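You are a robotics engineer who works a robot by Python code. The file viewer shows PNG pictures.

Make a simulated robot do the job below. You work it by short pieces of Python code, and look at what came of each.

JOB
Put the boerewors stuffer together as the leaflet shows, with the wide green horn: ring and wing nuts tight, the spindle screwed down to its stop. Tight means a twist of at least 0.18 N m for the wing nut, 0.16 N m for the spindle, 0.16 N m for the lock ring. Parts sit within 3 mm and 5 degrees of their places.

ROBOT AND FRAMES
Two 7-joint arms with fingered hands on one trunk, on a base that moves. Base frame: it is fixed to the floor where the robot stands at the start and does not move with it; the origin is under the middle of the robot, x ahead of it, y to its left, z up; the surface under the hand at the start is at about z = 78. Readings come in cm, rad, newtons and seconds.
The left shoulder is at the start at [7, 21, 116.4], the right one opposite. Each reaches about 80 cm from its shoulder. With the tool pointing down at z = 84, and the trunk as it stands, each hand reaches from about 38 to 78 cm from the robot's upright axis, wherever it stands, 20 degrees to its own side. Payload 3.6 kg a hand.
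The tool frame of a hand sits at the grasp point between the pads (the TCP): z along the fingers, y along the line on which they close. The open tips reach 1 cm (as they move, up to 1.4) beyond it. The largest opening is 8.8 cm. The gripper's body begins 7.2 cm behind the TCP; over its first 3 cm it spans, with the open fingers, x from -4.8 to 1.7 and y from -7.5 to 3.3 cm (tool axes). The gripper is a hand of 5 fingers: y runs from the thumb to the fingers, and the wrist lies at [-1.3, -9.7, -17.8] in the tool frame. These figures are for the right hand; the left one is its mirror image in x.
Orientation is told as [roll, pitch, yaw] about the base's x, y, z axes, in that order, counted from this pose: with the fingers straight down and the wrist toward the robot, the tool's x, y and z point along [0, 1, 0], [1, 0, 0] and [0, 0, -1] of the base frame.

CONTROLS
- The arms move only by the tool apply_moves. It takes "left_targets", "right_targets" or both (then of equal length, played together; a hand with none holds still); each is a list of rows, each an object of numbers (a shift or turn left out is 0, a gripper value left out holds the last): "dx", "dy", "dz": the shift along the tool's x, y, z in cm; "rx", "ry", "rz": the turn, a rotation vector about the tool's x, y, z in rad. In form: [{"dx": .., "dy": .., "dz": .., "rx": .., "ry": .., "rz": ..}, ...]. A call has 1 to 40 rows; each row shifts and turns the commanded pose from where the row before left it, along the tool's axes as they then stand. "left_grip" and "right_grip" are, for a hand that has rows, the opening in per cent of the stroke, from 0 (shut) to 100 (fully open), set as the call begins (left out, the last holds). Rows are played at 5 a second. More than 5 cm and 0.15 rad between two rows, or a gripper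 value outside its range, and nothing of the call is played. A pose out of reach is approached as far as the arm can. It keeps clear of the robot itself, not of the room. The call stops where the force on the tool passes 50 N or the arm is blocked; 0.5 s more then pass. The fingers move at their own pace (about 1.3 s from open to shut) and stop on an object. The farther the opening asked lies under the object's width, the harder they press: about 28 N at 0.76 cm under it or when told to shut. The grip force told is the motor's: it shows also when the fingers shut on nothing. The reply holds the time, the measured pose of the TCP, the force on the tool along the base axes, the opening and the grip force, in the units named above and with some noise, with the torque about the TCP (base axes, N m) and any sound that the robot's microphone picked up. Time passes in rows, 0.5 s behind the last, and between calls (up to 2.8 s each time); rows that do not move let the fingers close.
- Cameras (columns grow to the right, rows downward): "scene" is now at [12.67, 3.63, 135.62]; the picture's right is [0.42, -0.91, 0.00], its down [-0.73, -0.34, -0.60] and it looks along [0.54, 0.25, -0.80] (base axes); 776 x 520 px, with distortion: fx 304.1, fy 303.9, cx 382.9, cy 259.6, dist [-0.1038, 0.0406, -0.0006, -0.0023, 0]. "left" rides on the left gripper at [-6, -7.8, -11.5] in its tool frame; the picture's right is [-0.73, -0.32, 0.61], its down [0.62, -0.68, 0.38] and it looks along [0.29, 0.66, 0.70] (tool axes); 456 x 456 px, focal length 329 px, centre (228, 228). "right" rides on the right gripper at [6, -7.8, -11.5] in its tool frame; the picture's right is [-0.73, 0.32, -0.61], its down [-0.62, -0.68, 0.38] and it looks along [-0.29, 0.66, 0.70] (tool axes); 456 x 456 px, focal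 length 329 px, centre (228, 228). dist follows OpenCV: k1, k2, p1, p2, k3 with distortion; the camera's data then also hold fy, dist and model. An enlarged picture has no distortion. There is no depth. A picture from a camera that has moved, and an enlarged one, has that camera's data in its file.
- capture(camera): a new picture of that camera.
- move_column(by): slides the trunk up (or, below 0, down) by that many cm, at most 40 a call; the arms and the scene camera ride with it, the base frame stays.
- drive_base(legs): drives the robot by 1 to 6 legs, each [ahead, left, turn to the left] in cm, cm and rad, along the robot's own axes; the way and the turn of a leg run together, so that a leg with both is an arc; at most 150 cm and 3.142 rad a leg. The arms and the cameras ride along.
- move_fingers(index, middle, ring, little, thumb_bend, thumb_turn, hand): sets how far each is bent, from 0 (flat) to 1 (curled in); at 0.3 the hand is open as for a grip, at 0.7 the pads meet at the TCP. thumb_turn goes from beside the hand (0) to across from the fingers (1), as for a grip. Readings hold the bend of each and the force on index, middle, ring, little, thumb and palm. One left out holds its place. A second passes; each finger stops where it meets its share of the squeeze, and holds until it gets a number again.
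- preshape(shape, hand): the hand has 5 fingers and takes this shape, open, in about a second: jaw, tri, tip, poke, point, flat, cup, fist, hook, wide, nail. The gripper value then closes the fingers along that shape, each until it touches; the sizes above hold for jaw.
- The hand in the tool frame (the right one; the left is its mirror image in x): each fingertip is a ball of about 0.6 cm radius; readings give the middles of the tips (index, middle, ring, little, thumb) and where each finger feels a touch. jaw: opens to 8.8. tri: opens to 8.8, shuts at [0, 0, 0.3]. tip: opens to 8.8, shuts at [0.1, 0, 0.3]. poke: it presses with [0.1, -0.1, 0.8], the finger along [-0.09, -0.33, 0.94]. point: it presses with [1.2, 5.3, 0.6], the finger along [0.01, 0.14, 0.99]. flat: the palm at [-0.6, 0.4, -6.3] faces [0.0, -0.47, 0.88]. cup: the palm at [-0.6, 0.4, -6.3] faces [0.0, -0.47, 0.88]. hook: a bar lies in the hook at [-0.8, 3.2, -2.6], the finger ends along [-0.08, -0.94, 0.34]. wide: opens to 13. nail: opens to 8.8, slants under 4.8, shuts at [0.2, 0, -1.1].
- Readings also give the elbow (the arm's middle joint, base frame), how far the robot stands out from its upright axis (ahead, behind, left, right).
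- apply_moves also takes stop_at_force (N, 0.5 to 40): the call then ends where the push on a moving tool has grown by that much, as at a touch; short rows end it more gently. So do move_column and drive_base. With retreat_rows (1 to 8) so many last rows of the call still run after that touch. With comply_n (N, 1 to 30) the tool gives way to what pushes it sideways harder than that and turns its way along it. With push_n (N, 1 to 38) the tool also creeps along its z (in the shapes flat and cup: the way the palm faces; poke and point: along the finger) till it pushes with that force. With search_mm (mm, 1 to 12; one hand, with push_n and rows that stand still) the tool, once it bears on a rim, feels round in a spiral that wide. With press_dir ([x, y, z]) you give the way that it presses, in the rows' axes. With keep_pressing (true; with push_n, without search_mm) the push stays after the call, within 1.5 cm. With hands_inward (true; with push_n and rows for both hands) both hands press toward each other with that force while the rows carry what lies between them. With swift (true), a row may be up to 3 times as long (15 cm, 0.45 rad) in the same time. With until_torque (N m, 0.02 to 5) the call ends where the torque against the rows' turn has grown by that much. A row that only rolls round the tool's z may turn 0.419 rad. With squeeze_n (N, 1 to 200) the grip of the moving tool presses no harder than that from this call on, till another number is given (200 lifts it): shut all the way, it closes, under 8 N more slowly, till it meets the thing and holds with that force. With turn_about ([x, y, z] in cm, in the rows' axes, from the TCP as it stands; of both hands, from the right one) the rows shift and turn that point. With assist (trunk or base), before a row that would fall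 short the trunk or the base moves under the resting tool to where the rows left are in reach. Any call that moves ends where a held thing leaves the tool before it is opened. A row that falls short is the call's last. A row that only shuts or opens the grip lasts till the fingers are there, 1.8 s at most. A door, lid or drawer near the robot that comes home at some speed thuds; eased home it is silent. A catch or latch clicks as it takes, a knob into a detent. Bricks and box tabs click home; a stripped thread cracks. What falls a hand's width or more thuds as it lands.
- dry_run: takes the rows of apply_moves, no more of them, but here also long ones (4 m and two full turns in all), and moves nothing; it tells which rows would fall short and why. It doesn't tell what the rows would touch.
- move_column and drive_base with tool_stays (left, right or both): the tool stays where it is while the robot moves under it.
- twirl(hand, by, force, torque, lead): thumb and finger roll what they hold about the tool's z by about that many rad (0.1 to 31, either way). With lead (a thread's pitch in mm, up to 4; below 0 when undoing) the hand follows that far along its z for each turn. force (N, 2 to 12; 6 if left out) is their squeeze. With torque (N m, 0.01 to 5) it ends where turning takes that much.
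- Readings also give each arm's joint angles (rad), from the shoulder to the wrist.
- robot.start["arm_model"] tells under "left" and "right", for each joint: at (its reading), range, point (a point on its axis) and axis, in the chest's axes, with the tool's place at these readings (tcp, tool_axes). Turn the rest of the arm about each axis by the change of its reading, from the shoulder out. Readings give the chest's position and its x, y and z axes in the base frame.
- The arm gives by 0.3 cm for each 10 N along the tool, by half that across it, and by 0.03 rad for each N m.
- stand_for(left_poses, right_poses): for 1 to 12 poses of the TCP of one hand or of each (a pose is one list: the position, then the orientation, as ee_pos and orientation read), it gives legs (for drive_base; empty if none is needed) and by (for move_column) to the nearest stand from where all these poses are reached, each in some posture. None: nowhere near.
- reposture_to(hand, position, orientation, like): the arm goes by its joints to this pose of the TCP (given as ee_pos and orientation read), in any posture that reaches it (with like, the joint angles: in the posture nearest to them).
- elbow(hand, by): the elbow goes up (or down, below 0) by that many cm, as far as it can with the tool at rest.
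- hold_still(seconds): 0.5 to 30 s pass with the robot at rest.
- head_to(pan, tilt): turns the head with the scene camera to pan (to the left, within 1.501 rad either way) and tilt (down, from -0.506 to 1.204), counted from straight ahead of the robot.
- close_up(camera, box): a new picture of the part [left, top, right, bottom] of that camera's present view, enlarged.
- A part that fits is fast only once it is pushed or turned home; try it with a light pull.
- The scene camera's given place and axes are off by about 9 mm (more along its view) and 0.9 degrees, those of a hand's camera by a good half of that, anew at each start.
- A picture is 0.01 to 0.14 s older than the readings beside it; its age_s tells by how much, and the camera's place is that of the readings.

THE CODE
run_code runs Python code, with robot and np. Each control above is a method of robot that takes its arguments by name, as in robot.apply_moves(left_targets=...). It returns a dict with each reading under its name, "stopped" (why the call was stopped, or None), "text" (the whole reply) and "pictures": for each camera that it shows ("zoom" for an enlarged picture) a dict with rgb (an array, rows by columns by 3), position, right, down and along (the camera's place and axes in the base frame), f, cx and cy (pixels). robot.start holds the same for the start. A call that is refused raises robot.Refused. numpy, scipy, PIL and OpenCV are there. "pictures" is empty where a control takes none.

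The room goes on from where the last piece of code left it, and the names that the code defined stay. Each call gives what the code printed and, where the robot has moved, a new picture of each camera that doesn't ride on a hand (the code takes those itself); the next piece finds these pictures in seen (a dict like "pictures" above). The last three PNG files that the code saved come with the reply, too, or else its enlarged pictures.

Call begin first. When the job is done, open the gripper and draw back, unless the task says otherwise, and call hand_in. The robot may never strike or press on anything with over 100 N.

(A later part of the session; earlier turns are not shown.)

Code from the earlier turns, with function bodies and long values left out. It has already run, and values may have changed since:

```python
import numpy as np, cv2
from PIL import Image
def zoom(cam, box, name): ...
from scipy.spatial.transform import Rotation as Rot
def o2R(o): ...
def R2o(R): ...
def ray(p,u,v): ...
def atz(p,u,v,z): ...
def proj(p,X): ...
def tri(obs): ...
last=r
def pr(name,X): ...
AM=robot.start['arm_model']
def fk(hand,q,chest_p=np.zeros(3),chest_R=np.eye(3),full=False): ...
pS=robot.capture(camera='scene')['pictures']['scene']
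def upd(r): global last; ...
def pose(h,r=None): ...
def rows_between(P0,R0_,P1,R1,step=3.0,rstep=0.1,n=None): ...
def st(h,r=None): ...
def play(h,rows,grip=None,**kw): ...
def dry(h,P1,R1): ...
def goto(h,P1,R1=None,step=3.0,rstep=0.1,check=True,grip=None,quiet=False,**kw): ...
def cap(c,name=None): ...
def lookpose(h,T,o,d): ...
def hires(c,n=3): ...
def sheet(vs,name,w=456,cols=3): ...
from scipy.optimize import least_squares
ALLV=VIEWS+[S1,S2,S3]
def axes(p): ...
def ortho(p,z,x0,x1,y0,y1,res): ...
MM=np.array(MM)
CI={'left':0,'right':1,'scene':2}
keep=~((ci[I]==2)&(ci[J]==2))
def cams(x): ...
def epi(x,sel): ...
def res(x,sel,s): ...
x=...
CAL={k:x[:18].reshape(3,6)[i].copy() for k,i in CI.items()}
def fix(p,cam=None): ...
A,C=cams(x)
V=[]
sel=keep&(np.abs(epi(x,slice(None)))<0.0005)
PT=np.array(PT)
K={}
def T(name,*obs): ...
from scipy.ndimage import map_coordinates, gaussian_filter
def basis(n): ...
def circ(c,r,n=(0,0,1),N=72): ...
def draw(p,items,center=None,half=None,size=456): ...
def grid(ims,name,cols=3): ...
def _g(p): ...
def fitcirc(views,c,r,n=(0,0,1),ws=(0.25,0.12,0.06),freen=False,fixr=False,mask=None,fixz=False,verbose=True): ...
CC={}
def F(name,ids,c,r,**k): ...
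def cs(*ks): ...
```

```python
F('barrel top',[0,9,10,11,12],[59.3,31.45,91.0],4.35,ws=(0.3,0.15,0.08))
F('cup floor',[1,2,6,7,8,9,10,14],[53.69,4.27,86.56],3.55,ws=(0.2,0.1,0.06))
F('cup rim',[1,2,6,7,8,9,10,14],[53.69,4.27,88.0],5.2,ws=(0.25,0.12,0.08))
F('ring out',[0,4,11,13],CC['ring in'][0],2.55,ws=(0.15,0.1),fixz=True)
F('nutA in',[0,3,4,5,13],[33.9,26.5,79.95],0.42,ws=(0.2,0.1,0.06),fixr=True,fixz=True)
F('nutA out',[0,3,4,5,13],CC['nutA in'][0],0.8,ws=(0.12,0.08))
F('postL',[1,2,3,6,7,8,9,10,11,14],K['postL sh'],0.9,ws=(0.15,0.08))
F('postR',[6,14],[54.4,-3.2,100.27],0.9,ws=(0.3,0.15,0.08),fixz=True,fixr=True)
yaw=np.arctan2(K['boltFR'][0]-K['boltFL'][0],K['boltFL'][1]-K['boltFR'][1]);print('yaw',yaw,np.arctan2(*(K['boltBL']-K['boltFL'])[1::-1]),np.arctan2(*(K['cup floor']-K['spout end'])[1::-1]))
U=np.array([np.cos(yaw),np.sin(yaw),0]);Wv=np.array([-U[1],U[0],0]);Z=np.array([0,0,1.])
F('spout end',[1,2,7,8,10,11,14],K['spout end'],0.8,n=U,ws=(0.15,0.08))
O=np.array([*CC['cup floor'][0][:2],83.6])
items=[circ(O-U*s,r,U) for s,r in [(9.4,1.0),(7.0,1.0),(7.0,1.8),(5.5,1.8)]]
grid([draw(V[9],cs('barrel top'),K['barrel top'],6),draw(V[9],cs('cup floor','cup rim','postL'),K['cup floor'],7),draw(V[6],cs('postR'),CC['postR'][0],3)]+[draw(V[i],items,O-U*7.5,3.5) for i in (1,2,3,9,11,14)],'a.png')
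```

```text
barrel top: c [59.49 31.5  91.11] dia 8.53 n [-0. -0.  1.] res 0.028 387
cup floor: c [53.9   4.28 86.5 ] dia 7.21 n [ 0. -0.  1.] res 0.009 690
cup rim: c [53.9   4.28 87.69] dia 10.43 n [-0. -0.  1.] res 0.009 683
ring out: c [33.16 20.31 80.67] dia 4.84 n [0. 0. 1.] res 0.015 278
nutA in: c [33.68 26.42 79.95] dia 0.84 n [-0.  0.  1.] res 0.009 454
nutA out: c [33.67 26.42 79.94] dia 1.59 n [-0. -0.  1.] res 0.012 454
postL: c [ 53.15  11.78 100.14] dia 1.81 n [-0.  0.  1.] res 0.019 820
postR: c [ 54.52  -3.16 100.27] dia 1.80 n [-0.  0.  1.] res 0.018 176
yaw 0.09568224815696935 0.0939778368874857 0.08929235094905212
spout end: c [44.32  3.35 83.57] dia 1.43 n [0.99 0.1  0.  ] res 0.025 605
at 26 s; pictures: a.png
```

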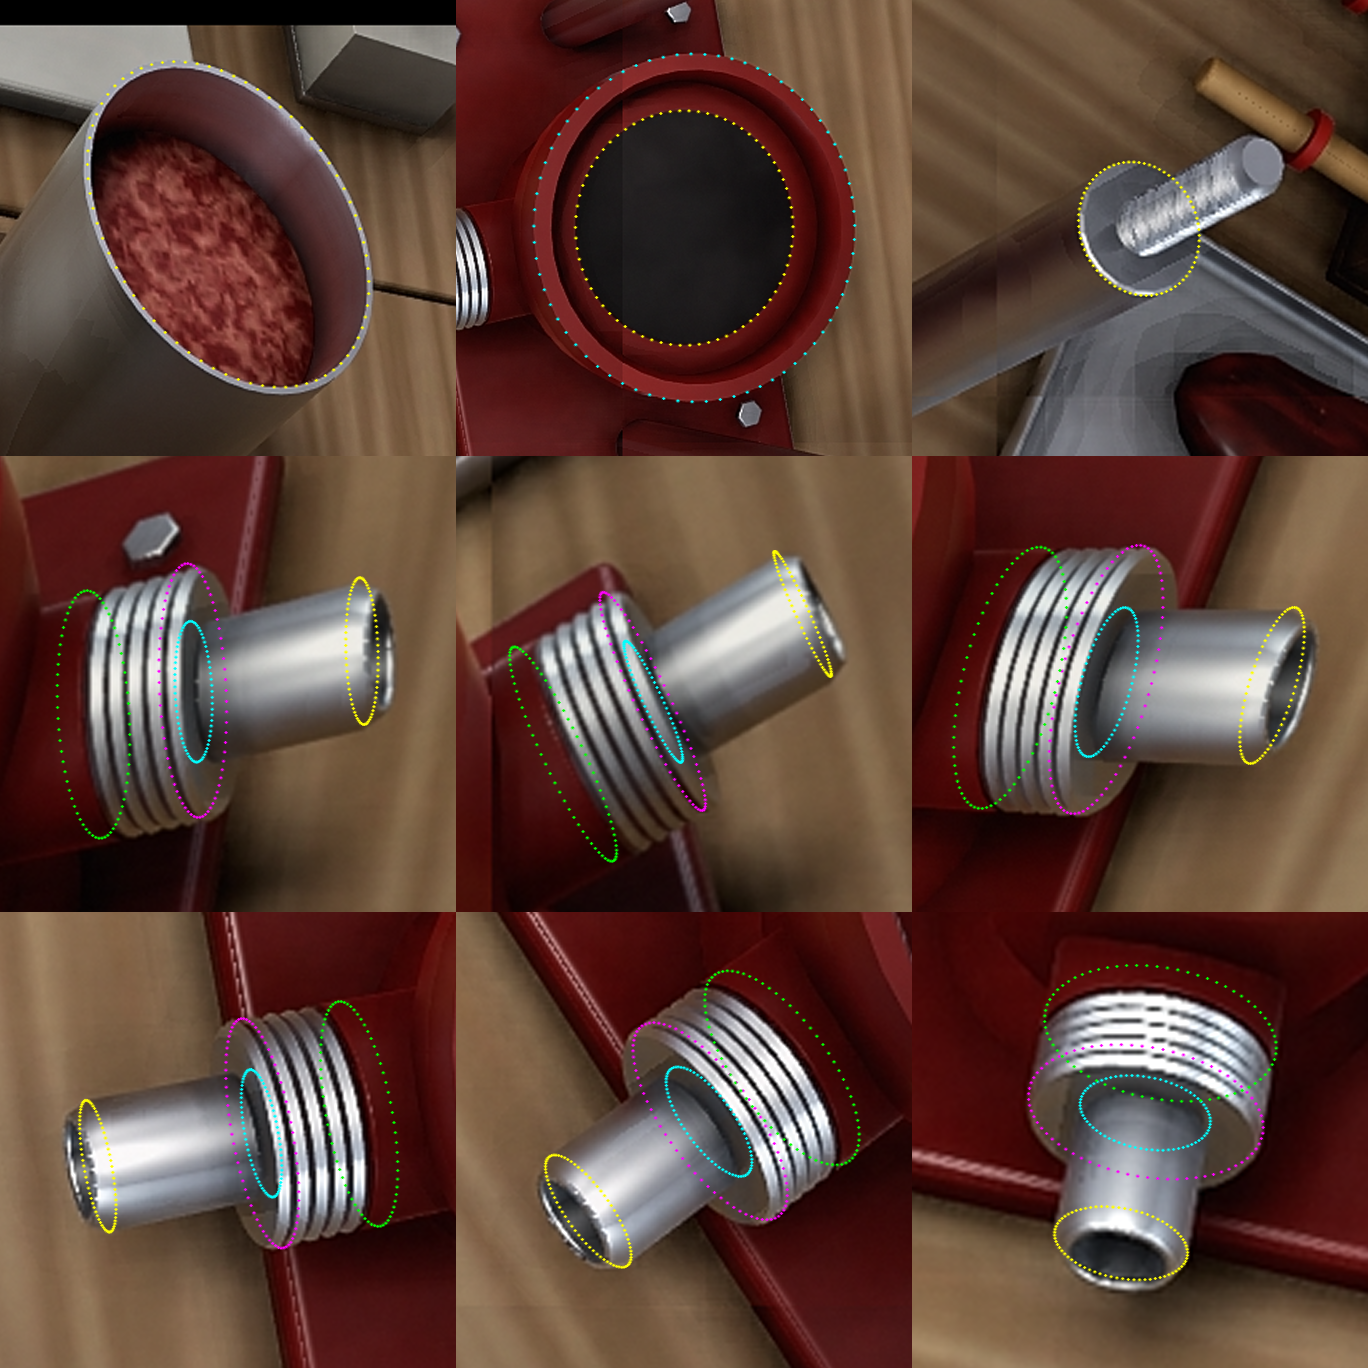

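```python
yaw=0.095;U=np.array([np.cos(yaw),np.sin(yaw),0]);Wv=np.array([-U[1],U[0],0]);O=np.array([53.9,4.28,83.57])
goto('right',[42,-12,112],o2R([0,0.1,0.9]))
goto('left',[44,24,112],o2R([0,0,-0.1]))
def tips(h): print(last[h+'_shape'],last[h+'_grip_width'],last[h+'_bend'],last[h+'_fingertips'])
def grip(h,g,n=1,**kw):
    return upd(robot.apply_moves(**{h+'_targets':[{}]*n,h+'_grip':float(g)},**kw))
ims=[]
def snap(c,center,half,size=456):
    p=fix(cap(c),c);u=proj(p,center)[0]
    W,H=(776,520) if c=='scene' else (456,456)
    d=np.dot(np.array(center)-p['position'],p['along']);h=half*p['f']/d
    hx=h*(1.49 if c=='scene' else 1)
    box=[int(max(0,u[0]-hx)),int(max(0,u[1]-h)),int(min(W,u[0]+hx)),int(min(H,u[1]+h))]
    z=robot.close_up(camera=c,box=box)['pictures']['zoom']
    return fix(z,c)
for sh in ('jaw','tri','tip'):
    upd(robot.preshape(shape=sh,hand='left'));tips('left')
    for g in (70,55,25):
        grip('left',g);tips('left')
        if g==55:
            Pl,Rl=pose('left');c=Pl+Rl@[0,0,-4]
            ims+= [draw(snap('right',c,9),[Pl[None]],c,9),draw(snap('scene',c,9),[Pl[None]],c,9),cap('left')['rgb']]
grid(ims,'a.png')
```

```text
right: P=[ 42.28 -12.29 111.99] o=[0.002, 0.092, 0.905] F=[0.4, -0.6, 0.0] T=[0.0, 0.02, 0.01] w=8.76 gf=0.1 ff=[0.0, 0.0, 0.0, 0.0, 0.1, 0.0] q=[ 2.27  0.95 -1.89  2.13 -1.22  1.05 -2.89] elbow=[23.0, -44.16, 128.76] t=28.0 stopped=None ["right joints allow a turn about the tool's z of: [2.269, 0.0]"] 
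left: P=[ 43.9   24.17 111.79] o=[-0.002, -0.001, -0.098] F=[0.0, -0.3, 0.1] T=[-0.05, -0.01, 0.0] w=8.79 gf=0.1 ff=[0.0, 0.0, 0.0, 0.0, 0.0, 0.0] q=[-0.08  2.31  0.28  2.27  1.74 -0.75  0.92] elbow=[11.29, 42.85, 137.53] t=30.5 stopped=None ["left joints allow a turn about the tool's z of: [1.745, -1.047]"] 
jaw 8.79 [0.3, 0.3, 0.3, 0.3, 0.3, 0.97] [[-0.47, 4.93, 0.17], [0.93, 5.0, 0.28], [2.25, 5.02, -0.02], [3.63, 4.79, -1.54], [0.01, -5.03, 0.06]]
jaw 6.32 [0.42, 0.42, 0.42, 0.42, 0.41, 0.99] [[-0.52, 3.66, 0.44], [1.01, 3.55, 0.34], [2.28, 3.74, -0.04], [3.62, 3.82, -1.0], [0.01, -3.57, 0.31]]
jaw 4.79 [0.48, 0.48, 0.48, 0.48, 0.49, 1.0] [[-0.52, 3.04, 0.41], [0.93, 3.01, 0.33], [2.27, 3.08, -0.03], [3.6, 3.2, -1.0], [-0.01, -3.01, 0.36]]
Traceback (most recent call last):
  File "code19", line 23, in <module>
    ims+= [draw(snap('right',c,9),[Pl[None]],c,9),draw(snap('scene',c,9),[Pl[None]],c,9),cap('left')['rgb']]
                ~~~~^^^^^^^^^^^^^
  File "code19", line 15, in snap
    z=robot.close_up(camera=c,box=box)['pictures']['zoom']
      ~~~~~~~~~~~~~~^^^^^^^^^^^^^^^^^^
Refused: -104 is not a number from 0 to 456
at 34 s; pictures: scene
```

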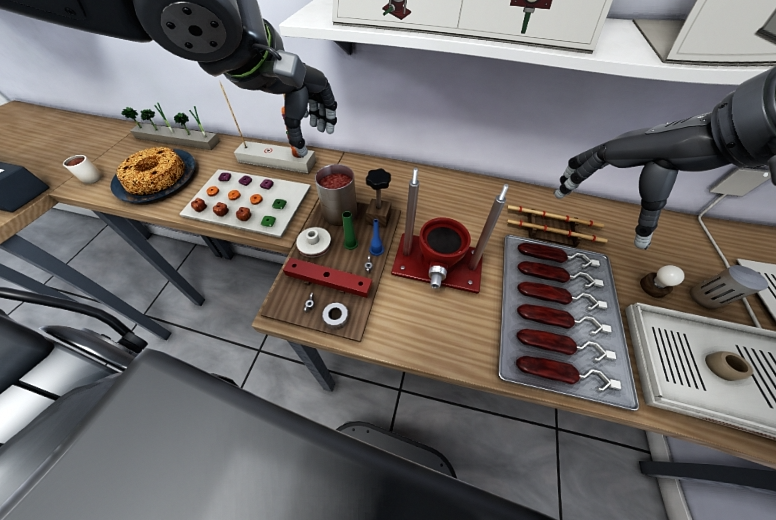

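```python
goto('left',[44,20,114],o2R([0,0,-0.9]))
ims=[]
for sh in ('jaw','tri','tip'):
    upd(robot.preshape(shape=sh,hand='left'));tips('left')
    for g in (70,25,55):
        grip('left',g,n=3);tips('left')
    Pl,Rl=pose('left');c=Pl+Rl@[0,0,-4]
    ims+= [draw(snap('scene',c,10),[Pl[None]],c,10),cap('left')['rgb']]
grid(ims[0::2]+ims[1::2],'a.png')
for b in (0,0.15,0.85,1.0):
    upd(robot.move_fingers(middle=b,ring=b,little=b,hand='left'));tips('left')
```

```text
left: P=[ 44.12  19.95 114.06] o=[0.001, -0.002, -0.906] F=[-0.4, 0.6, -0.2] T=[0.0, 0.02, 0.0] w=4.8 gf=0.0 ff=[0.1, 0.0, 0.0, 0.0, 0.1, 0.0] q=[-0.39  2.11  0.68  2.05  2.23 -0.89 -0.2 ] elbow=[15.62, 46.11, 131.97] t=36.4 stopped=None ["left joints allow a turn about the tool's z of: [1.047, -1.571]"] 
jaw 8.23 [0.31, 0.3, 0.3, 0.31, 0.34, 0.97] [[-0.56, 4.8, 0.36], [0.91, 5.0, 0.38], [2.3, 5.1, -0.02], [3.73, 4.84, -1.62], [0.02, -5.0, 0.11]]
jaw 6.23 [0.42, 0.42, 0.42, 0.42, 0.42, 0.99] [[-0.52, 3.73, 0.31], [0.89, 3.73, 0.33], [2.25, 3.68, 0.18], [3.65, 3.98, -1.02], [0.05, -3.75, 0.3]]
jaw 2.29 [0.61, 0.6, 0.6, 0.6, 0.59, 1.0] [[-0.56, 1.67, 0.33], [0.84, 1.74, 0.32], [2.3, 1.74, 0.09], [3.57, 1.89, -1.02], [0.02, -1.71, 0.14]]
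jaw 4.7 [0.48, 0.48, 0.48, 0.47, 0.5, 1.0] [[-0.45, 3.01, 0.29], [0.91, 3.01, 0.25], [2.27, 3.15, -0.03], [3.6, 3.32, -0.95], [-0.02, -3.12, 0.19]]
tri 8.11 [0.31, 0.3, 0.93, 0.94, 0.33, 0.98] [[-0.69, 4.84, 0.24], [0.81, 4.94, 0.32], [2.15, -0.7, -4.33], [3.11, -0.8, -4.91], [0.02, -4.97, 0.13]]
tri 5.93 [0.42, 0.42, 0.95, 0.97, 0.44, 0.99] [[-0.69, 3.69, 0.38], [0.74, 3.67, 0.27], [2.02, -0.66, -4.54], [2.97, -0.71, -5.14], [0.07, -3.73, 0.22]]
tri 2.1 [0.6, 0.61, 0.95, 0.96, 0.61, 1.0] [[-0.66, 1.62, 0.34], [0.76, 1.72, 0.31], [2.12, -0.64, -4.67], [3.14, -0.66, -5.26], [0.0, -1.83, 0.3]]
tri 4.88 [0.48, 0.48, 0.95, 0.96, 0.47, 1.0] [[-0.76, 3.02, 0.33], [0.81, 3.04, 0.25], [2.12, -0.64, -4.67], [3.14, -0.66, -5.26], [0.13, -3.18, 0.33]]
tip 8.26 [0.32, 0.9, 0.95, 0.96, 0.16, 1.0] [[0.02, 4.7, 0.25], [0.79, -0.32, -3.56], [2.12, -0.64, -4.67], [3.14, -0.66, -5.26], [0.01, -4.96, 0.14]]
tip 6.29 [0.41, 0.93, 0.95, 0.96, 0.42, 0.99] [[-0.04, 3.75, 0.4], [0.65, -0.21, -4.0], [2.12, -0.55, -4.63], [3.14, -0.66, -5.26], [0.01, -3.82, 0.21]]
tip 2.07 [0.6, 0.93, 0.95, 0.96, 0.6, 1.0] [[0.0, 1.58, 0.37], [0.74, -0.34, -3.92], [2.12, -0.55, -4.63], [3.14, -0.66, -5.26], [0.07, -1.79, 0.19]]
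tip 4.76 [0.47, 0.93, 0.95, 0.96, 0.5, 1.0] [[0.06, 3.0, 0.42], [0.74, -0.34, -3.92], [2.12, -0.55, -4.63], [3.01, -0.66, -5.14], [0.06, -2.95, 0.25]]
fingers 4.64 [0.47, 0.63, 0.7, 0.73, 0.51, 1.0] [[-0.08, 3.1, 0.4], [0.95, 2.25, -0.92], [2.31, 1.77, -1.4], [3.43, 1.21, -2.49], [-0.02, -3.13, 0.19]]
fingers 4.61 [0.47, 0.24, 0.3, 0.44, 0.47, 1.0] [[0.0, 3.03, 0.42], [0.96, 5.91, -0.15], [2.4, 5.02, -0.4], [3.61, 3.9, -1.63], [-0.02, -3.13, 0.19]]
fingers 4.58 [0.47, 0.77, 0.79, 0.81, 0.55, 1.0] [[-0.04, 3.03, 0.43], [0.75, -0.14, -0.98], [2.14, -0.63, -1.7], [2.9, -0.65, -2.5], [-0.02, -3.13, 0.19]]
fingers 4.61 [0.47, 0.97, 0.97, 0.97, 0.49, 1.0] [[-0.01, 2.98, 0.4], [0.81, -1.03, -4.51], [1.97, -1.34, -4.78], [2.91, -1.13, -5.35], [-0.02, -3.13, 0.19]]
at 59 s; pictures: scene, a.png
```

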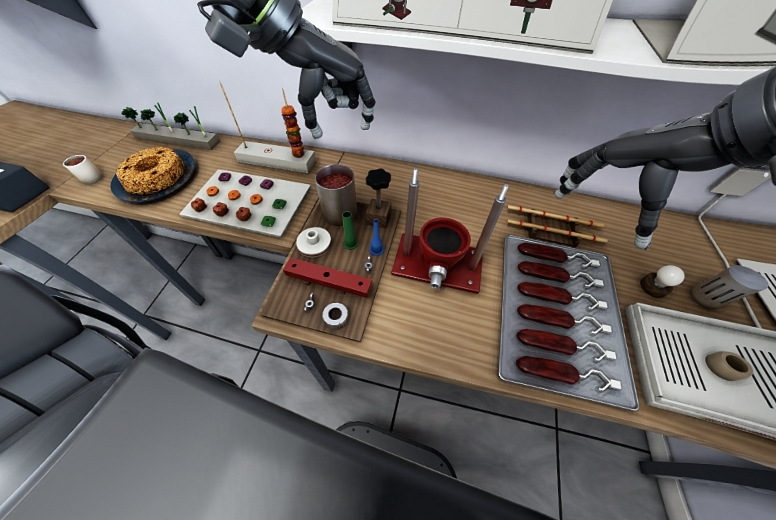

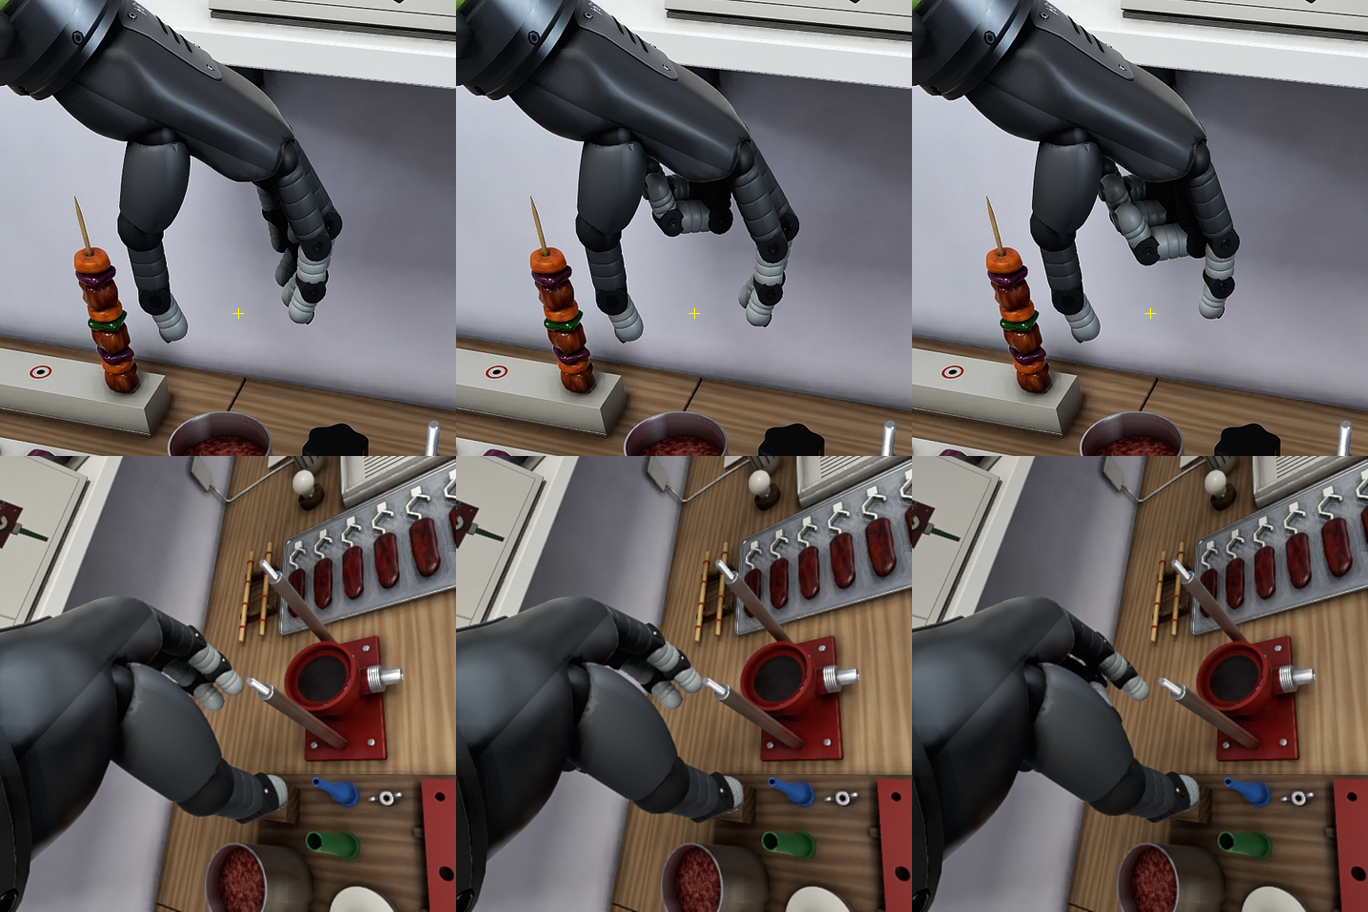

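```python
upd(robot.preshape(shape='tri',hand='left'))
def Rpick(hdeg,b):
    h=np.array([np.cos(np.radians(hdeg)),np.sin(np.radians(hdeg)),0]);b=np.radians(b)
    z=np.sin(b)*h-np.cos(b)*Z;x_=-np.cos(b)*h-np.sin(b)*Z
    return np.stack([x_,np.cross(z,x_),z],1)
def Rplace(b,roll=0):
    b=np.radians(b);z=np.cos(b)*U-np.sin(b)*Z;x_=np.sin(b)*U+np.cos(b)*Z
    return Rot.from_rotvec(U*np.radians(roll)).as_matrix()@np.stack([x_,np.cross(z,x_),z],1)
def ik(h,P,R,base=(0,0,0),dz=0,q0=None,tries=12,seed=0):
    rng=np.random.default_rng(seed);rg=np.array(AM[h]['range']);cR=Rot.from_euler('z',base[2]).as_matrix();cp=np.array([base[0],base[1],116.5+dz])+cR@[0,0.4,0]
    out=[]
    for k in range(tries):
        q=np.array(q0) if (q0 is not None and k==0) else rg[:,0]+(rg[:,1]-rg[:,0])*rng.uniform(.15,.85,7)
        def f(q):
            p,r=fk(h,q,cp,cR)
            return np.concatenate([(p-P),30*Rot.from_matrix(r@R.T).as_rotvec(),0.15*((q-rg.mean(1))/(rg[:,1]-rg[:,0])*2)**3])
        o=least_squares(f,np.clip(q,rg[:,0]+1e-3,rg[:,1]-1e-3),bounds=(rg[:,0],rg[:,1]),max_nfev=60)
        if np.linalg.norm(o.fun[:6])<0.1:
            m=np.min(np.minimum(o.x-rg[:,0],rg[:,1]-o.x));e=fk(h,o.x,cp,cR,True)[2][3]
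            if not any(np.abs(o.x-a[1]).max()<0.3 for a in out): out.append((m,o.x,e))
    return sorted(out,key=lambda a:-a[0])
plan={'horn pick':(np.array([51.5,25.08,86.5]),Rpick(-45,45)),'horn pre':(O-U*19,Rplace(45)),'horn in':(O-U*14.9,Rplace(45)),
'ring pick':(np.array([33.16,20.31,80.2]),Rpick(-60,38)),'ring pre':(O-U*20,Rplace(38,15)),'ring -20':(O-U*6.6,Rplace(45,-20)),'ring 60':(O-U*6.6,Rplace(45,60))}
for base in [(0,0,0),(-14,-6,0)]:
    print(base)
    for k,(P,R) in plan.items():
        s=ik('left',P,R,base,tries=5)
        print(' ',k,[(round(m,2),q,e) for m,q,e in s[:2]])
print(robot.stand_for(left_poses=[list(P)+list(R2o(R)) for P,R in plan.values()])['text'])
```

```text
(0, 0, 0)
  horn pick [(np.float64(0.4), array([ 0.01,  0.75, -0.28,  2.12,  0.16, -1.01,  1.74]), array([ 9.78, 41.65, 93.61]))]
  horn pre [(np.float64(0.11), array([-0.16,  0.42, -0.72,  2.4 ,  0.06, -1.03, -0.85]), array([ 4.41, 32.15, 87.8 ])), (np.float64(0.11), array([ 0.18,  0.66, -1.07,  2.4 , -0.05, -1.03, -0.39]), array([12.85, 38.1 , 91.45]))]
  horn in [(np.float64(0.2), array([-0.05,  0.4 , -0.67,  2.31,  0.18, -1.03, -0.9 ]), array([ 7.57, 31.58, 87.51])), (np.float64(0.2), array([ 0.38,  0.7 , -1.14,  2.31,  0.06, -0.97, -0.31]), array([17.33, 38.98, 93.64]))]
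  ring pick [(np.float64(0.09), array([-0.62,  0.94, -0.29,  2.42, -0.23, -0.81,  1.9 ]), array([-1.78, 45.65, 99.72])), (np.float64(0.09), array([ 0.16,  1.31, -1.22,  2.43,  2.69,  0.98, -0.63]), array([  9.4 ,  50.28, 106.44]))]
  ring pre [(np.float64(0.11), array([-0.3 ,  0.2 , -0.73,  2.4 , -0.22, -1.17, -1.19]), array([-0.09, 25.46, 86.79])), (np.float64(0.11), array([-0.01,  0.44, -0.98,  2.4 , -0.23, -1.26, -0.8 ]), array([ 8.04, 32.08, 87.71]))]
  ring -20 [(np.float64(0.49), array([-0.03,  0.26, -0.36,  2.02, -2.36,  0.74,  1.82]), array([ 8.51, 28.28, 86.59])), (np.float64(0.49), array([ 0.49,  0.77, -1.12,  2.02,  0.08, -0.38, -0.05]), array([19.06, 40.9 , 96.21]))]
  ring 60 [(np.float64(0.17), array([ 1.71, -0.08, -2.32,  1.74,  1.06, -1.24, -0.04]), array([ 37.17,  16.83, 119.  ])), (np.float64(0.0), array([ 1.58,  0.03, -2.18,  1.74, -2.2 ,  1.39,  3.  ]), array([ 37.53,  19.8 , 115.33]))]
(-14, -6, 0)
  horn pick [(np.float64(0.68), array([ 0.59,  0.81, -0.67,  1.49,  0.44, -0.73,  1.67]), array([ 7.16, 36.33, 99.24])), (np.float64(0.52), array([ 0.41,  0.46, -0.12,  1.49,  0.38, -0.89,  1.16]), array([ 6.45, 28.62, 92.37]))]
  horn pre [(np.float64(0.45), array([ 0.65,  0.83, -1.17,  2.06,  0.39, -0.69, -0.39]), array([ 7.5 , 36.09, 99.24])), (np.float64(0.45), array([ 0.16,  0.47, -0.51,  2.06,  0.55, -0.95, -1.07]), array([-0.22, 27.86, 89.31]))]
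  horn in [(np.float64(0.6), array([ 0.79,  0.8 , -1.25,  1.92,  0.5 , -0.61, -0.43]), array([ 10.06,  35.32, 100.76])), (np.float64(0.41), array([ 0.22,  0.34, -0.41,  1.92,  0.62, -1.  , -1.24]), array([ 1.78, 24.58, 88.58]))]
  ring pick [(np.float64(0.48), array([-0.08,  1.  , -0.41,  2.04,  0.28, -0.69,  1.65]), array([-5.97, 40.45, 98.8 ])), (np.float64(0.0), array([ 1.59,  1.14, -2.47,  2.04,  2.86,  0.69, -0.22]), array([  7.25,  42.41, 114.58]))]
  ring pre [(np.float64(0.39), array([ 0.75,  0.77, -1.33,  2.12,  0.2 , -0.96, -0.39]), array([ 9.7 , 34.61, 99.54])), (np.float64(0.33), array([ 0.22,  0.49, -0.69,  2.12,  0.25, -1.09, -1.  ]), array([ 1.19, 28.22, 89.88]))]
  ring -20 [(np.float64(1.02), array([ 0.99,  0.74, -1.48,  1.49, -0.57,  0.04,  0.93]), array([ 13.51,  33.85, 103.33])), (np.float64(1.02), array([ 0.94,  0.74, -1.4 ,  1.49, -1.12,  0.07,  1.45]), array([ 13.02,  33.75, 102.46]))]
  ring 60 [(np.float64(0.25), array([ 1.49,  0.16, -2.07,  1.31, -2.22,  1.16,  2.53]), array([ 23.26,  17.79, 112.82])), (np.float64(0.25), array([ 1.49,  0.17, -2.06,  1.31,  0.92, -1.17, -0.62]), array([ 23.24,  17.86, 112.72]))]
legs: []
by: 0.0
at 60 s; pictures: scene
```

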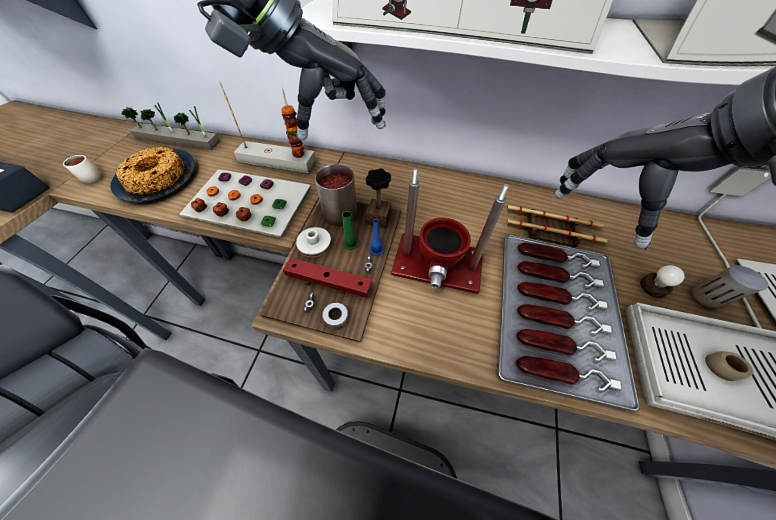

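```python
r=upd(robot.head_to(pan=1.5,tilt=0.8));a=cap('scene')['rgb']
r=upd(robot.head_to(pan=-1.5,tilt=0.8));b=cap('scene')['rgb']
Image.fromarray(np.hstack([a,b])).save('a.png')
r=upd(robot.head_to(pan=0.25,tilt=0.85))
```

```text
at 67 s; pictures: scene, a.png
```

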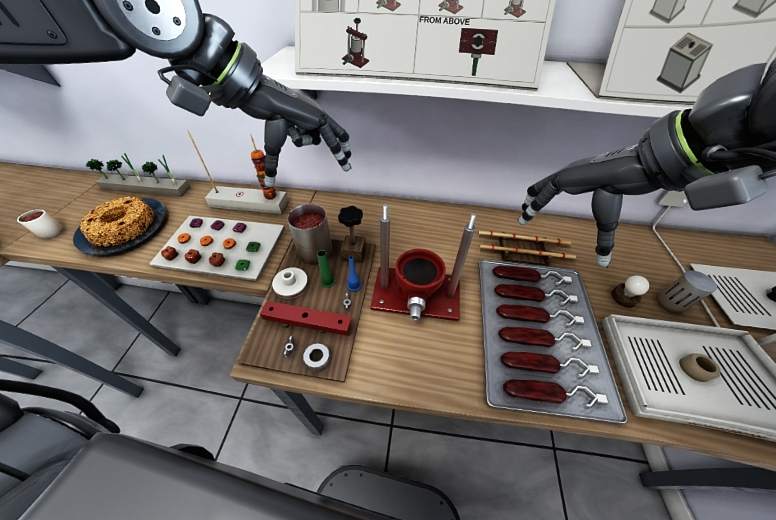

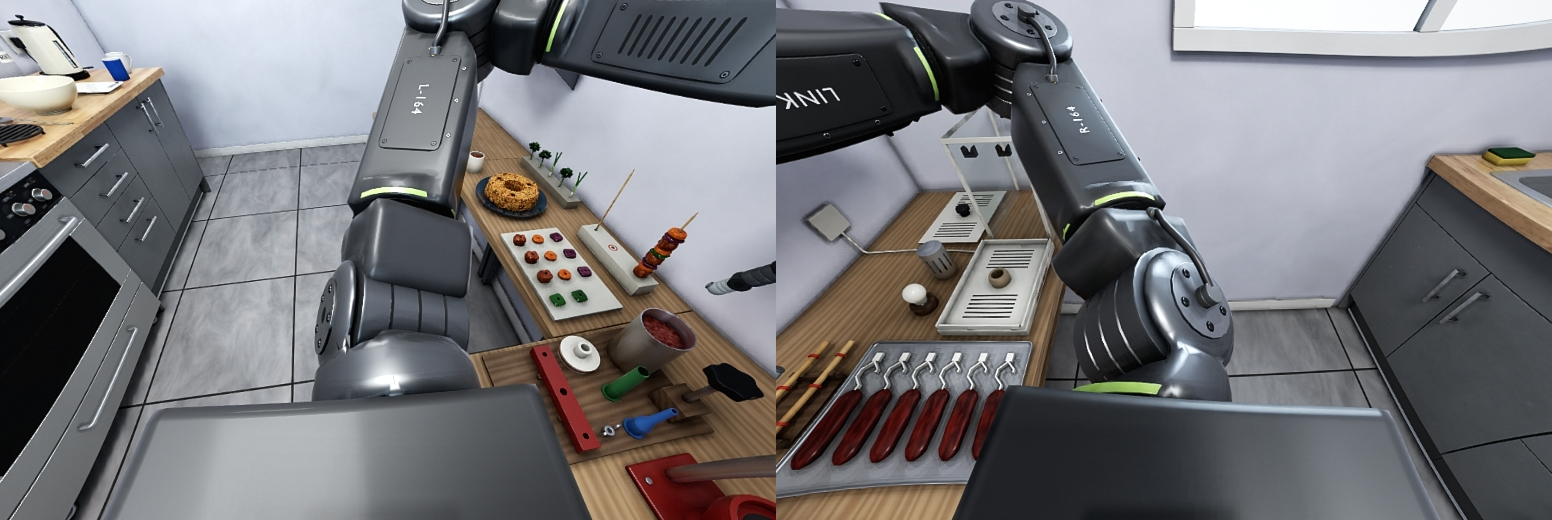

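```python
def campose(pan,tilt):
    al=np.array([np.cos(pan)*np.cos(tilt),np.sin(pan)*np.cos(tilt),-np.sin(tilt)]);ri=np.array([np.sin(pan),-np.cos(pan),0])
    q=dict(pS);q.update(position=np.array([6,8*np.sign(pan),136.]),along=al,right=ri,down=np.cross(al,ri));return q
print('cabinet foot',atz(campose(1.5,.8),160,305,0),atz(campose(-1.5,.8),1400-776,370,0))
zoom('scene',[440,10,520,85],'z1.png')
r=upd(robot.drive_base(legs=[[-13,-5,0]]));st('left');print(r['robot x, y, heading'],r['stands out'],r['chest position'])
items=cs('cup floor','cup rim','postL','postR','green top','ring in','barC','piston disc')
s=snap('scene',np.array([48,14,84]),18)
Image.fromarray(draw(s,items,np.array([48,14,84]),24,1000)).save('a.png')
```

```text
cabinet foot [-112.92  112.8     0.  ] [-106.52  -73.64    0.  ]
left: P=[ 30.85  14.94 114.27] o=[0.002, -0.004, -0.901] F=[0.2, 0.2, 0.1] T=[-0.03, 0.01, -0.02] w=8.77 gf=0.0 ff=[0.0, 0.0, 0.0, 0.0, 0.0, 0.0] q=[-0.39  2.11  0.68  2.05  2.23 -0.89 -0.2 ] elbow=[2.46, 41.57, 131.7] t=68.4 stopped=None  
[-13.02, -4.75, -0.001] [49.2, 26.7, 54.1, 51.2] [-13.03, -5.07, 116.47]
at 68 s; pictures: scene, z1.png, a.png
```

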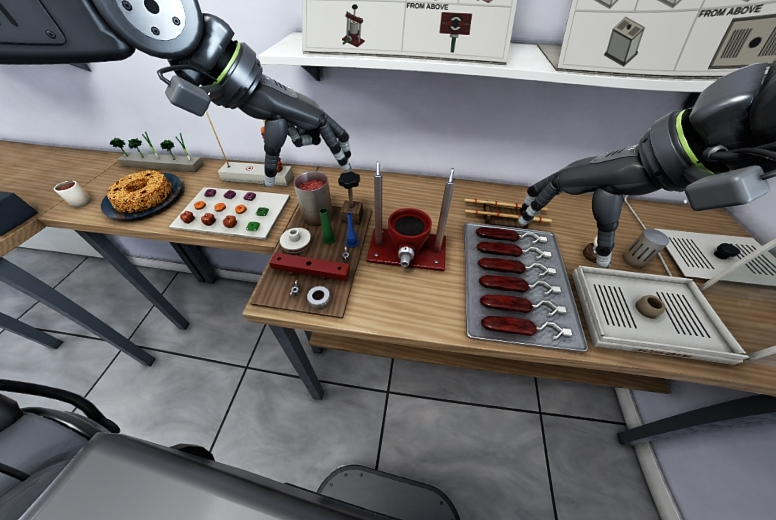

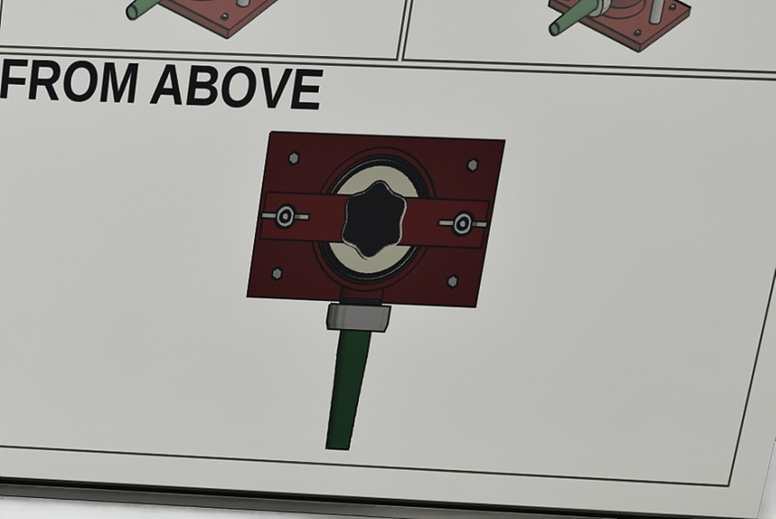

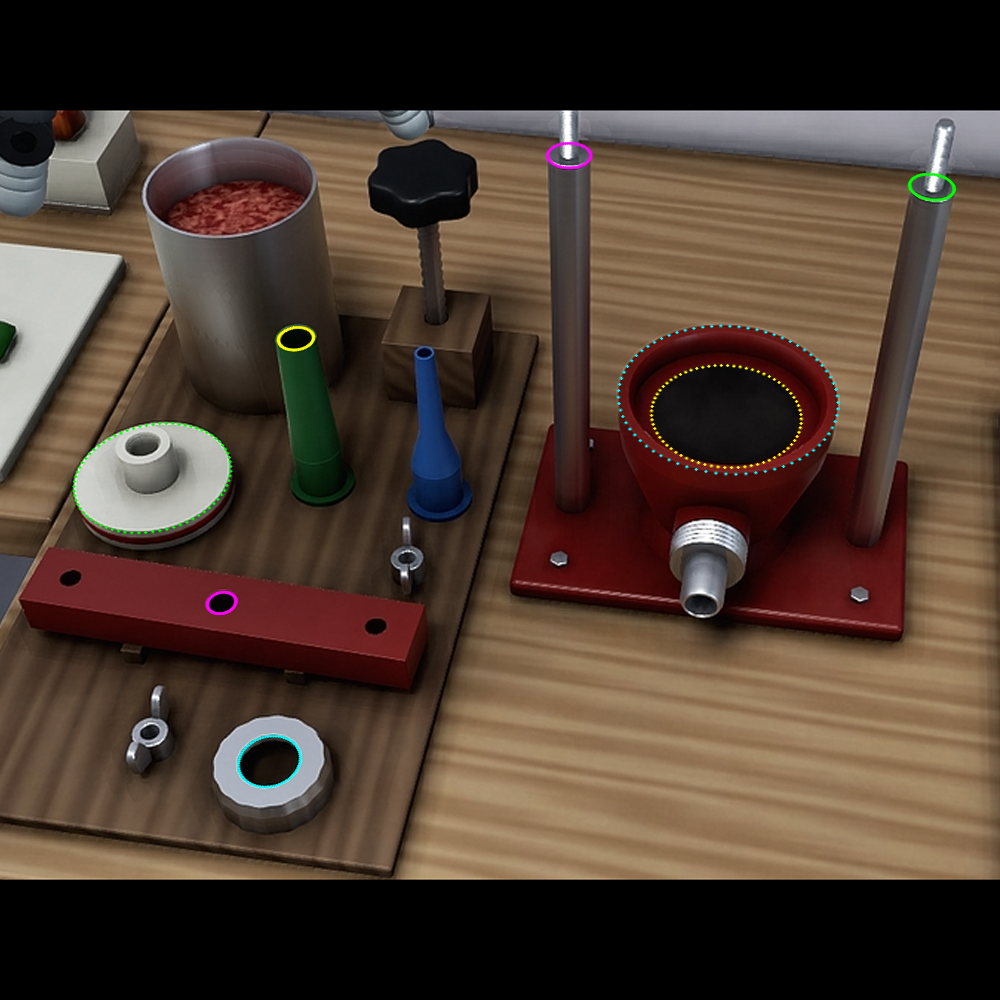

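```python
def handsph(h,w,shape='tri'):
    yt=w/2+0.6;S=[]
    fx={'tri':(-0.75,0.8),'tip':(0,),'jaw':(-0.5,0.9,2.3,3.6)}[shape]
    for x_ in fx:
        dz=-1.3 if x_>3 else 0
        S+=[(x_,yt,0.3+dz,.62),(x_,yt+0.6,-1.2+dz,.8),(x_,max(yt+1.0,3.2),-3+dz,.9),(x_,(max(yt+1,3.2)+2.7)/2,-5,.9),(x_,2.7,-7,1.1)]
    S+=[(0,-yt,0.3,.7),(0,-yt-0.8,-1.5,.8),(0,-max(yt+1.1,3),-4,1.1),(0,-3.8,-6.5,1.6)]
    if shape!='jaw': S+=[(2.2,2,-3,.9),(2.2,0,-3,.8),(3.6,2,-3.8,.9),(3.5,0,-3.8,.8)]
    if shape=='tip': S+=[(0.8,2,-2.2,.9),(0.8,0,-2.2,.8)]
    for x_ in (-0.5,1.5,3.4): S+=[(x_,y,z,1.5) for y,z in ((2,-7.3),(0,-8.5),(-2,-9.8),(-4,-11))]
    S+=[(1.3,-6.4,-13.4,4),(1.3,-9.7,-17.8,5.5),(-6.4,-8.8,-12.5,2.8)]
    S=np.array(S,float)
    if h=='right': S[:,0]*=-1
    return S
def dcyl(X,c,r,z0,z1):
    a=np.linalg.norm(X[:,:2]-np.array(c)[:2],axis=1)-r;b=np.maximum(z0-X[:,2],X[:,2]-z1)
    return np.where((a>0)&(b>0),np.hypot(a,b),np.maximum(a,b))
def dbox(X,c,hs,yw):
    q=np.abs((X-c)@Rot.from_euler('z',yw).as_matrix())-hs
    return np.linalg.norm(np.maximum(q,0),axis=1)+np.minimum(q.max(1),0)
OBS={'table':lambda X:dbox(X,np.array([55,-30,76]),np.array([22.5,66,2]),yaw),
'table2':lambda X:dbox(X,np.array([57,90,76]),np.array([16,56,2]),yaw),
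'board':lambda X:dbox(X,np.array([47.3,26.4,78.4]),np.array([18,10.7,.4]),yaw),
'barrel':lambda X:dcyl(X,(59.45,31.5),4.35,78,91.1),'piston':lambda X:np.minimum(dcyl(X,(48.47,33.15),4,78,80.4),dcyl(X,(48.47,33.15),1.4,78,82.6)),
'blue':lambda X:np.minimum(dcyl(X,(52,18.73),1.7,78,83),dcyl(X,(52,18.73),.7,78,88.8)),'green':lambda X:dcyl(X,(51.5,25.08),1.2,78,88.8),
'knob':lambda X:dcyl(X,(61.2,21.6),2.9,90.5,92.5),'holder':lambda X:dbox(X,np.array([61.3,21.66,81]),np.array([2.3,2.3,2.1]),yaw),
'bar':lambda X:dbox(X,np.array([40.16,25.37,80.5]),np.array([1.6,9.5,1.5]),0.056),
'nutA':lambda X:dbox(X,np.array([33.67,26.42,79.7]),np.array([2.1,.8,1]),0.25),'nutB':lambda X:dbox(X,np.array([46.62,18.59,79.7]),np.array([2.1,.8,1]),0.3),
'postL':lambda X:dcyl(X,O+7.5*Wv,.9,78,103),'postR':lambda X:dcyl(X,O-7.5*Wv,.9,78,103),
'cup':lambda X:np.minimum(dcyl(X,O,5.2,85.5,87.7),dcyl(X,O,4.4,78,86)),'plate':lambda X:dbox(X,np.array([53.9,4.28,78.5]),np.array([6.2,9.5,.6]),yaw),
'tray':lambda X:dbox(X,np.array([47,-24,79.5]),np.array([17,13,1.5]),yaw),
'skewer':lambda X:dcyl(X,(66,45),2,78,102),'shelf':lambda X:dbox(X,np.array([62.8,39.6,118.3])+10*U-50*Wv,np.array([10,50,1.2]),yaw)}
def clear(h,P,R,w,shape='tri',skip=(),top=4):
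    S=handsph(h,w,shape);X=S[:,:3]@R.T+P
    d={k:f(X)-S[:,3] for k,f in OBS.items() if k not in skip}
    return [(k,round(float(v.min()),2),int(v.argmin())) for k,v in sorted(d.items(),key=lambda kv:kv[1].min())[:top]]
for b in (45,55):
  for hd in (10,-10,-30,-45,-60):
    print(b,hd,clear('left',np.array([51.5,25.08,86.0]),Rpick(hd,b),4.2,skip=('green',)))
for b in (45,55):print(clear('left',O-U*14.4,Rplace(b),4.2))
```

```text
45 10 [('blue', 1.38, 11), ('postL', 2.2, 32), ('barrel', 3.53, 0), ('piston', 4.47, 6)]
45 -10 [('blue', 2.26, 11), ('barrel', 2.82, 0), ('piston', 4.41, 6), ('bar', 5.5, 17)]
45 -30 [('barrel', 2.25, 1), ('blue', 2.85, 10), ('piston', 3.35, 16), ('nutB', 5.36, 10)]
45 -45 [('barrel', 1.74, 2), ('piston', 3.01, 16), ('blue', 3.45, 10), ('nutB', 5.38, 10)]
45 -60 [('barrel', 1.14, 2), ('piston', 3.13, 16), ('blue', 4.04, 10), ('holder', 5.35, 0)]
55 10 [('blue', 1.41, 11), ('barrel', 3.6, 0), ('postL', 3.81, 32), ('bar', 4.13, 26)]
55 -10 [('blue', 2.32, 10), ('barrel', 2.87, 0), ('piston', 3.95, 16), ('bar', 4.43, 26)]
55 -30 [('barrel', 2.38, 1), ('piston', 2.65, 16), ('blue', 2.82, 10), ('bar', 4.99, 27)]
55 -45 [('barrel', 1.9, 1), ('piston', 2.23, 16), ('blue', 3.42, 10), ('nutB', 5.41, 10)]
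55 -60 [('barrel', 1.16, 2), ('piston', 2.39, 16), ('blue', 4.04, 10), ('holder', 5.46, 0)]
[('table', 4.21, 0), ('board', 8.17, 32), ('cup', 8.21, 5), ('plate', 8.23, 5)]
[('table', 4.27, 0), ('cup', 7.74, 16), ('plate', 8.11, 5), ('bar', 9.11, 11)]
at 68 s; pictures: none, as the robot has not moved
```

```python
def look(c,center,half,items=(),size=456):
    try:
        s=snap(c,np.array(center,float),half)
        return draw(s,list(items),np.array(center,float),half,size),s
    except robot.Refused as e:
        return cv2.resize(cap(c)['rgb'],(size,size)),None
def settle(h,P,R,n=2,**kw):
    for i in range(n):
        P0,Rc=pose(h)
        if np.linalg.norm(P0-P)<0.06 and Rot.from_matrix(Rc.T@R).magnitude()<0.004: break
        play(h,rows_between(P0,Rc,P,R,1,0.05)+[{}],**kw)
        if last['stopped']: break
    P0,Rc=pose(h);print('err',P0-P,np.round(Rot.from_matrix(Rc@R.T).as_rotvec(),3))
Rh=Rpick(-25,50);Ph=np.array([51.5,25.08,85.3])-Rh@[0,0,0.3]
goto('left',Ph+[-6,0,16],Rh,grip=50)
goto('left',Ph+[0,0,6],Rh)
settle('left',Ph+[0,0,6],Rh)
Pl,Rl=pose('left')
tp=[(Pl+Rl@np.array(t))[None] for t in last['left_fingertips']]
a,_=look('left',[51.5,25.08,88],7,cs('green top','green flange')+tp,600);b,_=look('scene',[51.5,25.08,88],9,cs('green top','green flange')+tp,600)
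grid([a,b],'a.png',2)
```

```text
left: P=[ 45.47  25.35 101.36] o=[-0.877, 0.002, 1.132] F=[0.5, 1.1, 0.2] T=[0.04, -0.01, -0.03] w=4.38 gf=0.0 ff=[0.0, 0.1, 0.0, 0.1, 0.0, 0.1] q=[-1.01  2.08  0.73  2.09  0.48 -1.09  2.9 ] elbow=[9.18, 42.05, 123.69] t=73.3 stopped=None ["left joints allow a turn about the tool's z of: [1.571, -0.524]"] 
DRY: left hand would fall short: row 2, 3 (row 2: joint 1, 7 at its end (1 is at the shoulder); short by 2.1 cm and 0.0 rad; another posture of the arm reaches the last pose; with assist the robot looks for a place from which the rows are in reach)
left fingertips at the last pose, as now bent (base frame): [[53.0, 27.4, 91.9], [52.2, 27.8, 90.7], [46.5, 26.7, 92.8], [45.5, 27.0, 92.5], [50.1, 22.5, 91.3]]
Traceback (most recent call last):
  File "code25", line 17, in <module>
    goto('left',Ph+[0,0,6],Rh)
    ~~~~^^^^^^^^^^^^^^^^^^^^^^
  File "code8", line 49, in goto
    print('DRY:',t); raise RuntimeError('not in reach')
                     ^^^^^^^^^^^^^^^^^^^^^^^^^^^^^^^^^^
RuntimeError: not in reach
at 73 s; pictures: scene
```

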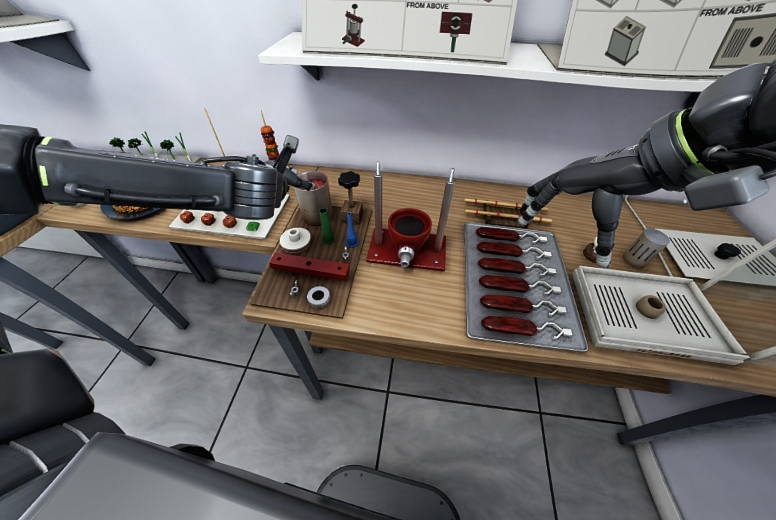

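```python
r=upd(robot.elbow(hand='left',by=-16));st('left')
print(dry('left',Ph,Rh))
```

```text
left: P=[ 45.46  25.37 101.35] o=[-0.874, 0.002, 1.131] F=[-0.7, -0.1, 0.0] T=[0.0, 0.01, -0.03] w=4.38 gf=0.0 ff=[0.0, 0.0, 0.0, 0.1, 0.1, 0.1] q=[-1.09  2.04  0.85  2.09  0.48 -1.12  2.84] elbow=[9.15, 42.49, 121.75] t=74.1 stopped=None ['left hand out of reach, approached as far as the arm can: row 1'] 
left hand would fall short: row 2, 3, 4 (row 2: joint 1, 7 at its end (1 is at the shoulder); short by 3.3 cm and 0.0 rad; another posture of the arm reaches the last pose; with assist the robot looks for a place from which the rows are in reach)
left fingertips at the last pose, as now bent (base frame): [[53.0, 27.4, 85.9], [52.2, 27.8, 84.8], [46.5, 26.6, 86.8], [45.5, 27.0, 86.5], [50.1, 22.4, 85.3]]
at 74 s; pictures: scene
```

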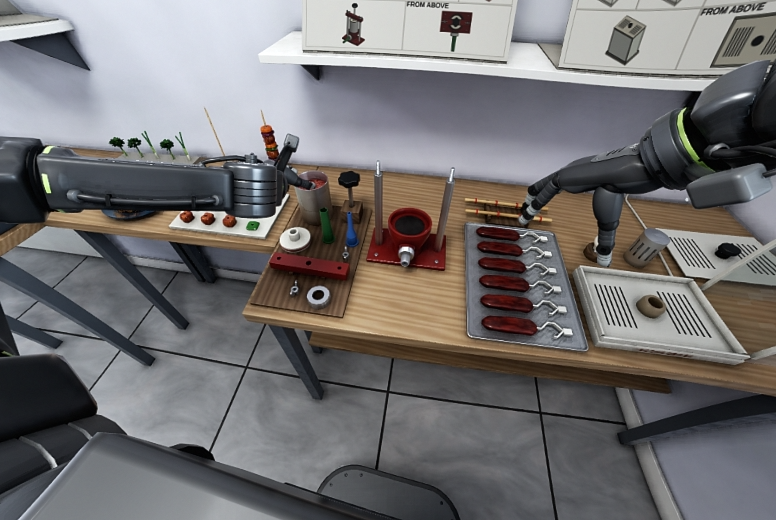

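```python
goto('left',[36,30,109],Rh)
def basepose():
    return (last['chest position'][0],last['chest position'][1]-0.4,last['robot x, y, heading'][2]),last['chest position'][2]-116.5
bp,dz=basepose()
s=ik('left',np.array([36,30,108.]),Rh,bp,dz,q0=[0.59,0.81,-0.67,1.49,0.44,-0.73,1.67],tries=1);print(s)
r=upd(robot.reposture_to(hand='left',position=[36,30,108],orientation=list(map(float,R2o(Rh))),like=list(map(float,s[0][1]))));st('left')
print(dry('left',Ph,Rh))
```

```text
left: P=[ 35.86  29.82 108.94] o=[-0.876, 0.002, 1.131] F=[0.8, 0.2, 0.0] T=[0.01, 0.03, 0.01] w=4.38 gf=0.0 ff=[0.0, 0.1, 0.0, 0.0, 0.0, 0.0] q=[-0.72  1.58  0.84  2.4   0.68 -1.27  2.4 ] elbow=[-2.95, 47.03, 116.93] t=75.7 stopped=None ["left joints allow a turn about the tool's z of: [1.396, -0.873]"] 
[(np.float64(0.12146964984660036), array([-0.11,  1.55,  0.18,  2.39,  0.64, -1.26,  2.4 ]), array([ -3.09,  46.61, 116.45]))]
left: P=[ 36.11  30.04 108.  ] o=[-0.874, 0.003, 1.131] F=[-0.2, -1.3, -0.5] T=[0.01, -0.01, 0.03] w=4.38 gf=0.0 ff=[0.0, 0.0, 0.0, 0.1, 0.0, 0.0] q=[-0.74  1.57  0.81  2.4   0.64 -1.25  2.42] elbow=[-3.17, 46.78, 117.23] t=77.5 stopped=None  
left hand would fall short: row 4, 5, 6 (row 4: joint 1, 7 at its end (1 is at the shoulder); short by 2.8 cm and 0.0 rad; another posture of the arm reaches the last pose; with assist the robot looks for a place from which the rows are in reach)
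left fingertips at the last pose, as now bent (base frame): [[53.1, 27.5, 85.9], [52.2, 27.9, 84.8], [46.5, 26.8, 86.8], [45.6, 27.1, 86.5], [50.1, 22.6, 85.3]]
at 77 s; pictures: scene
```

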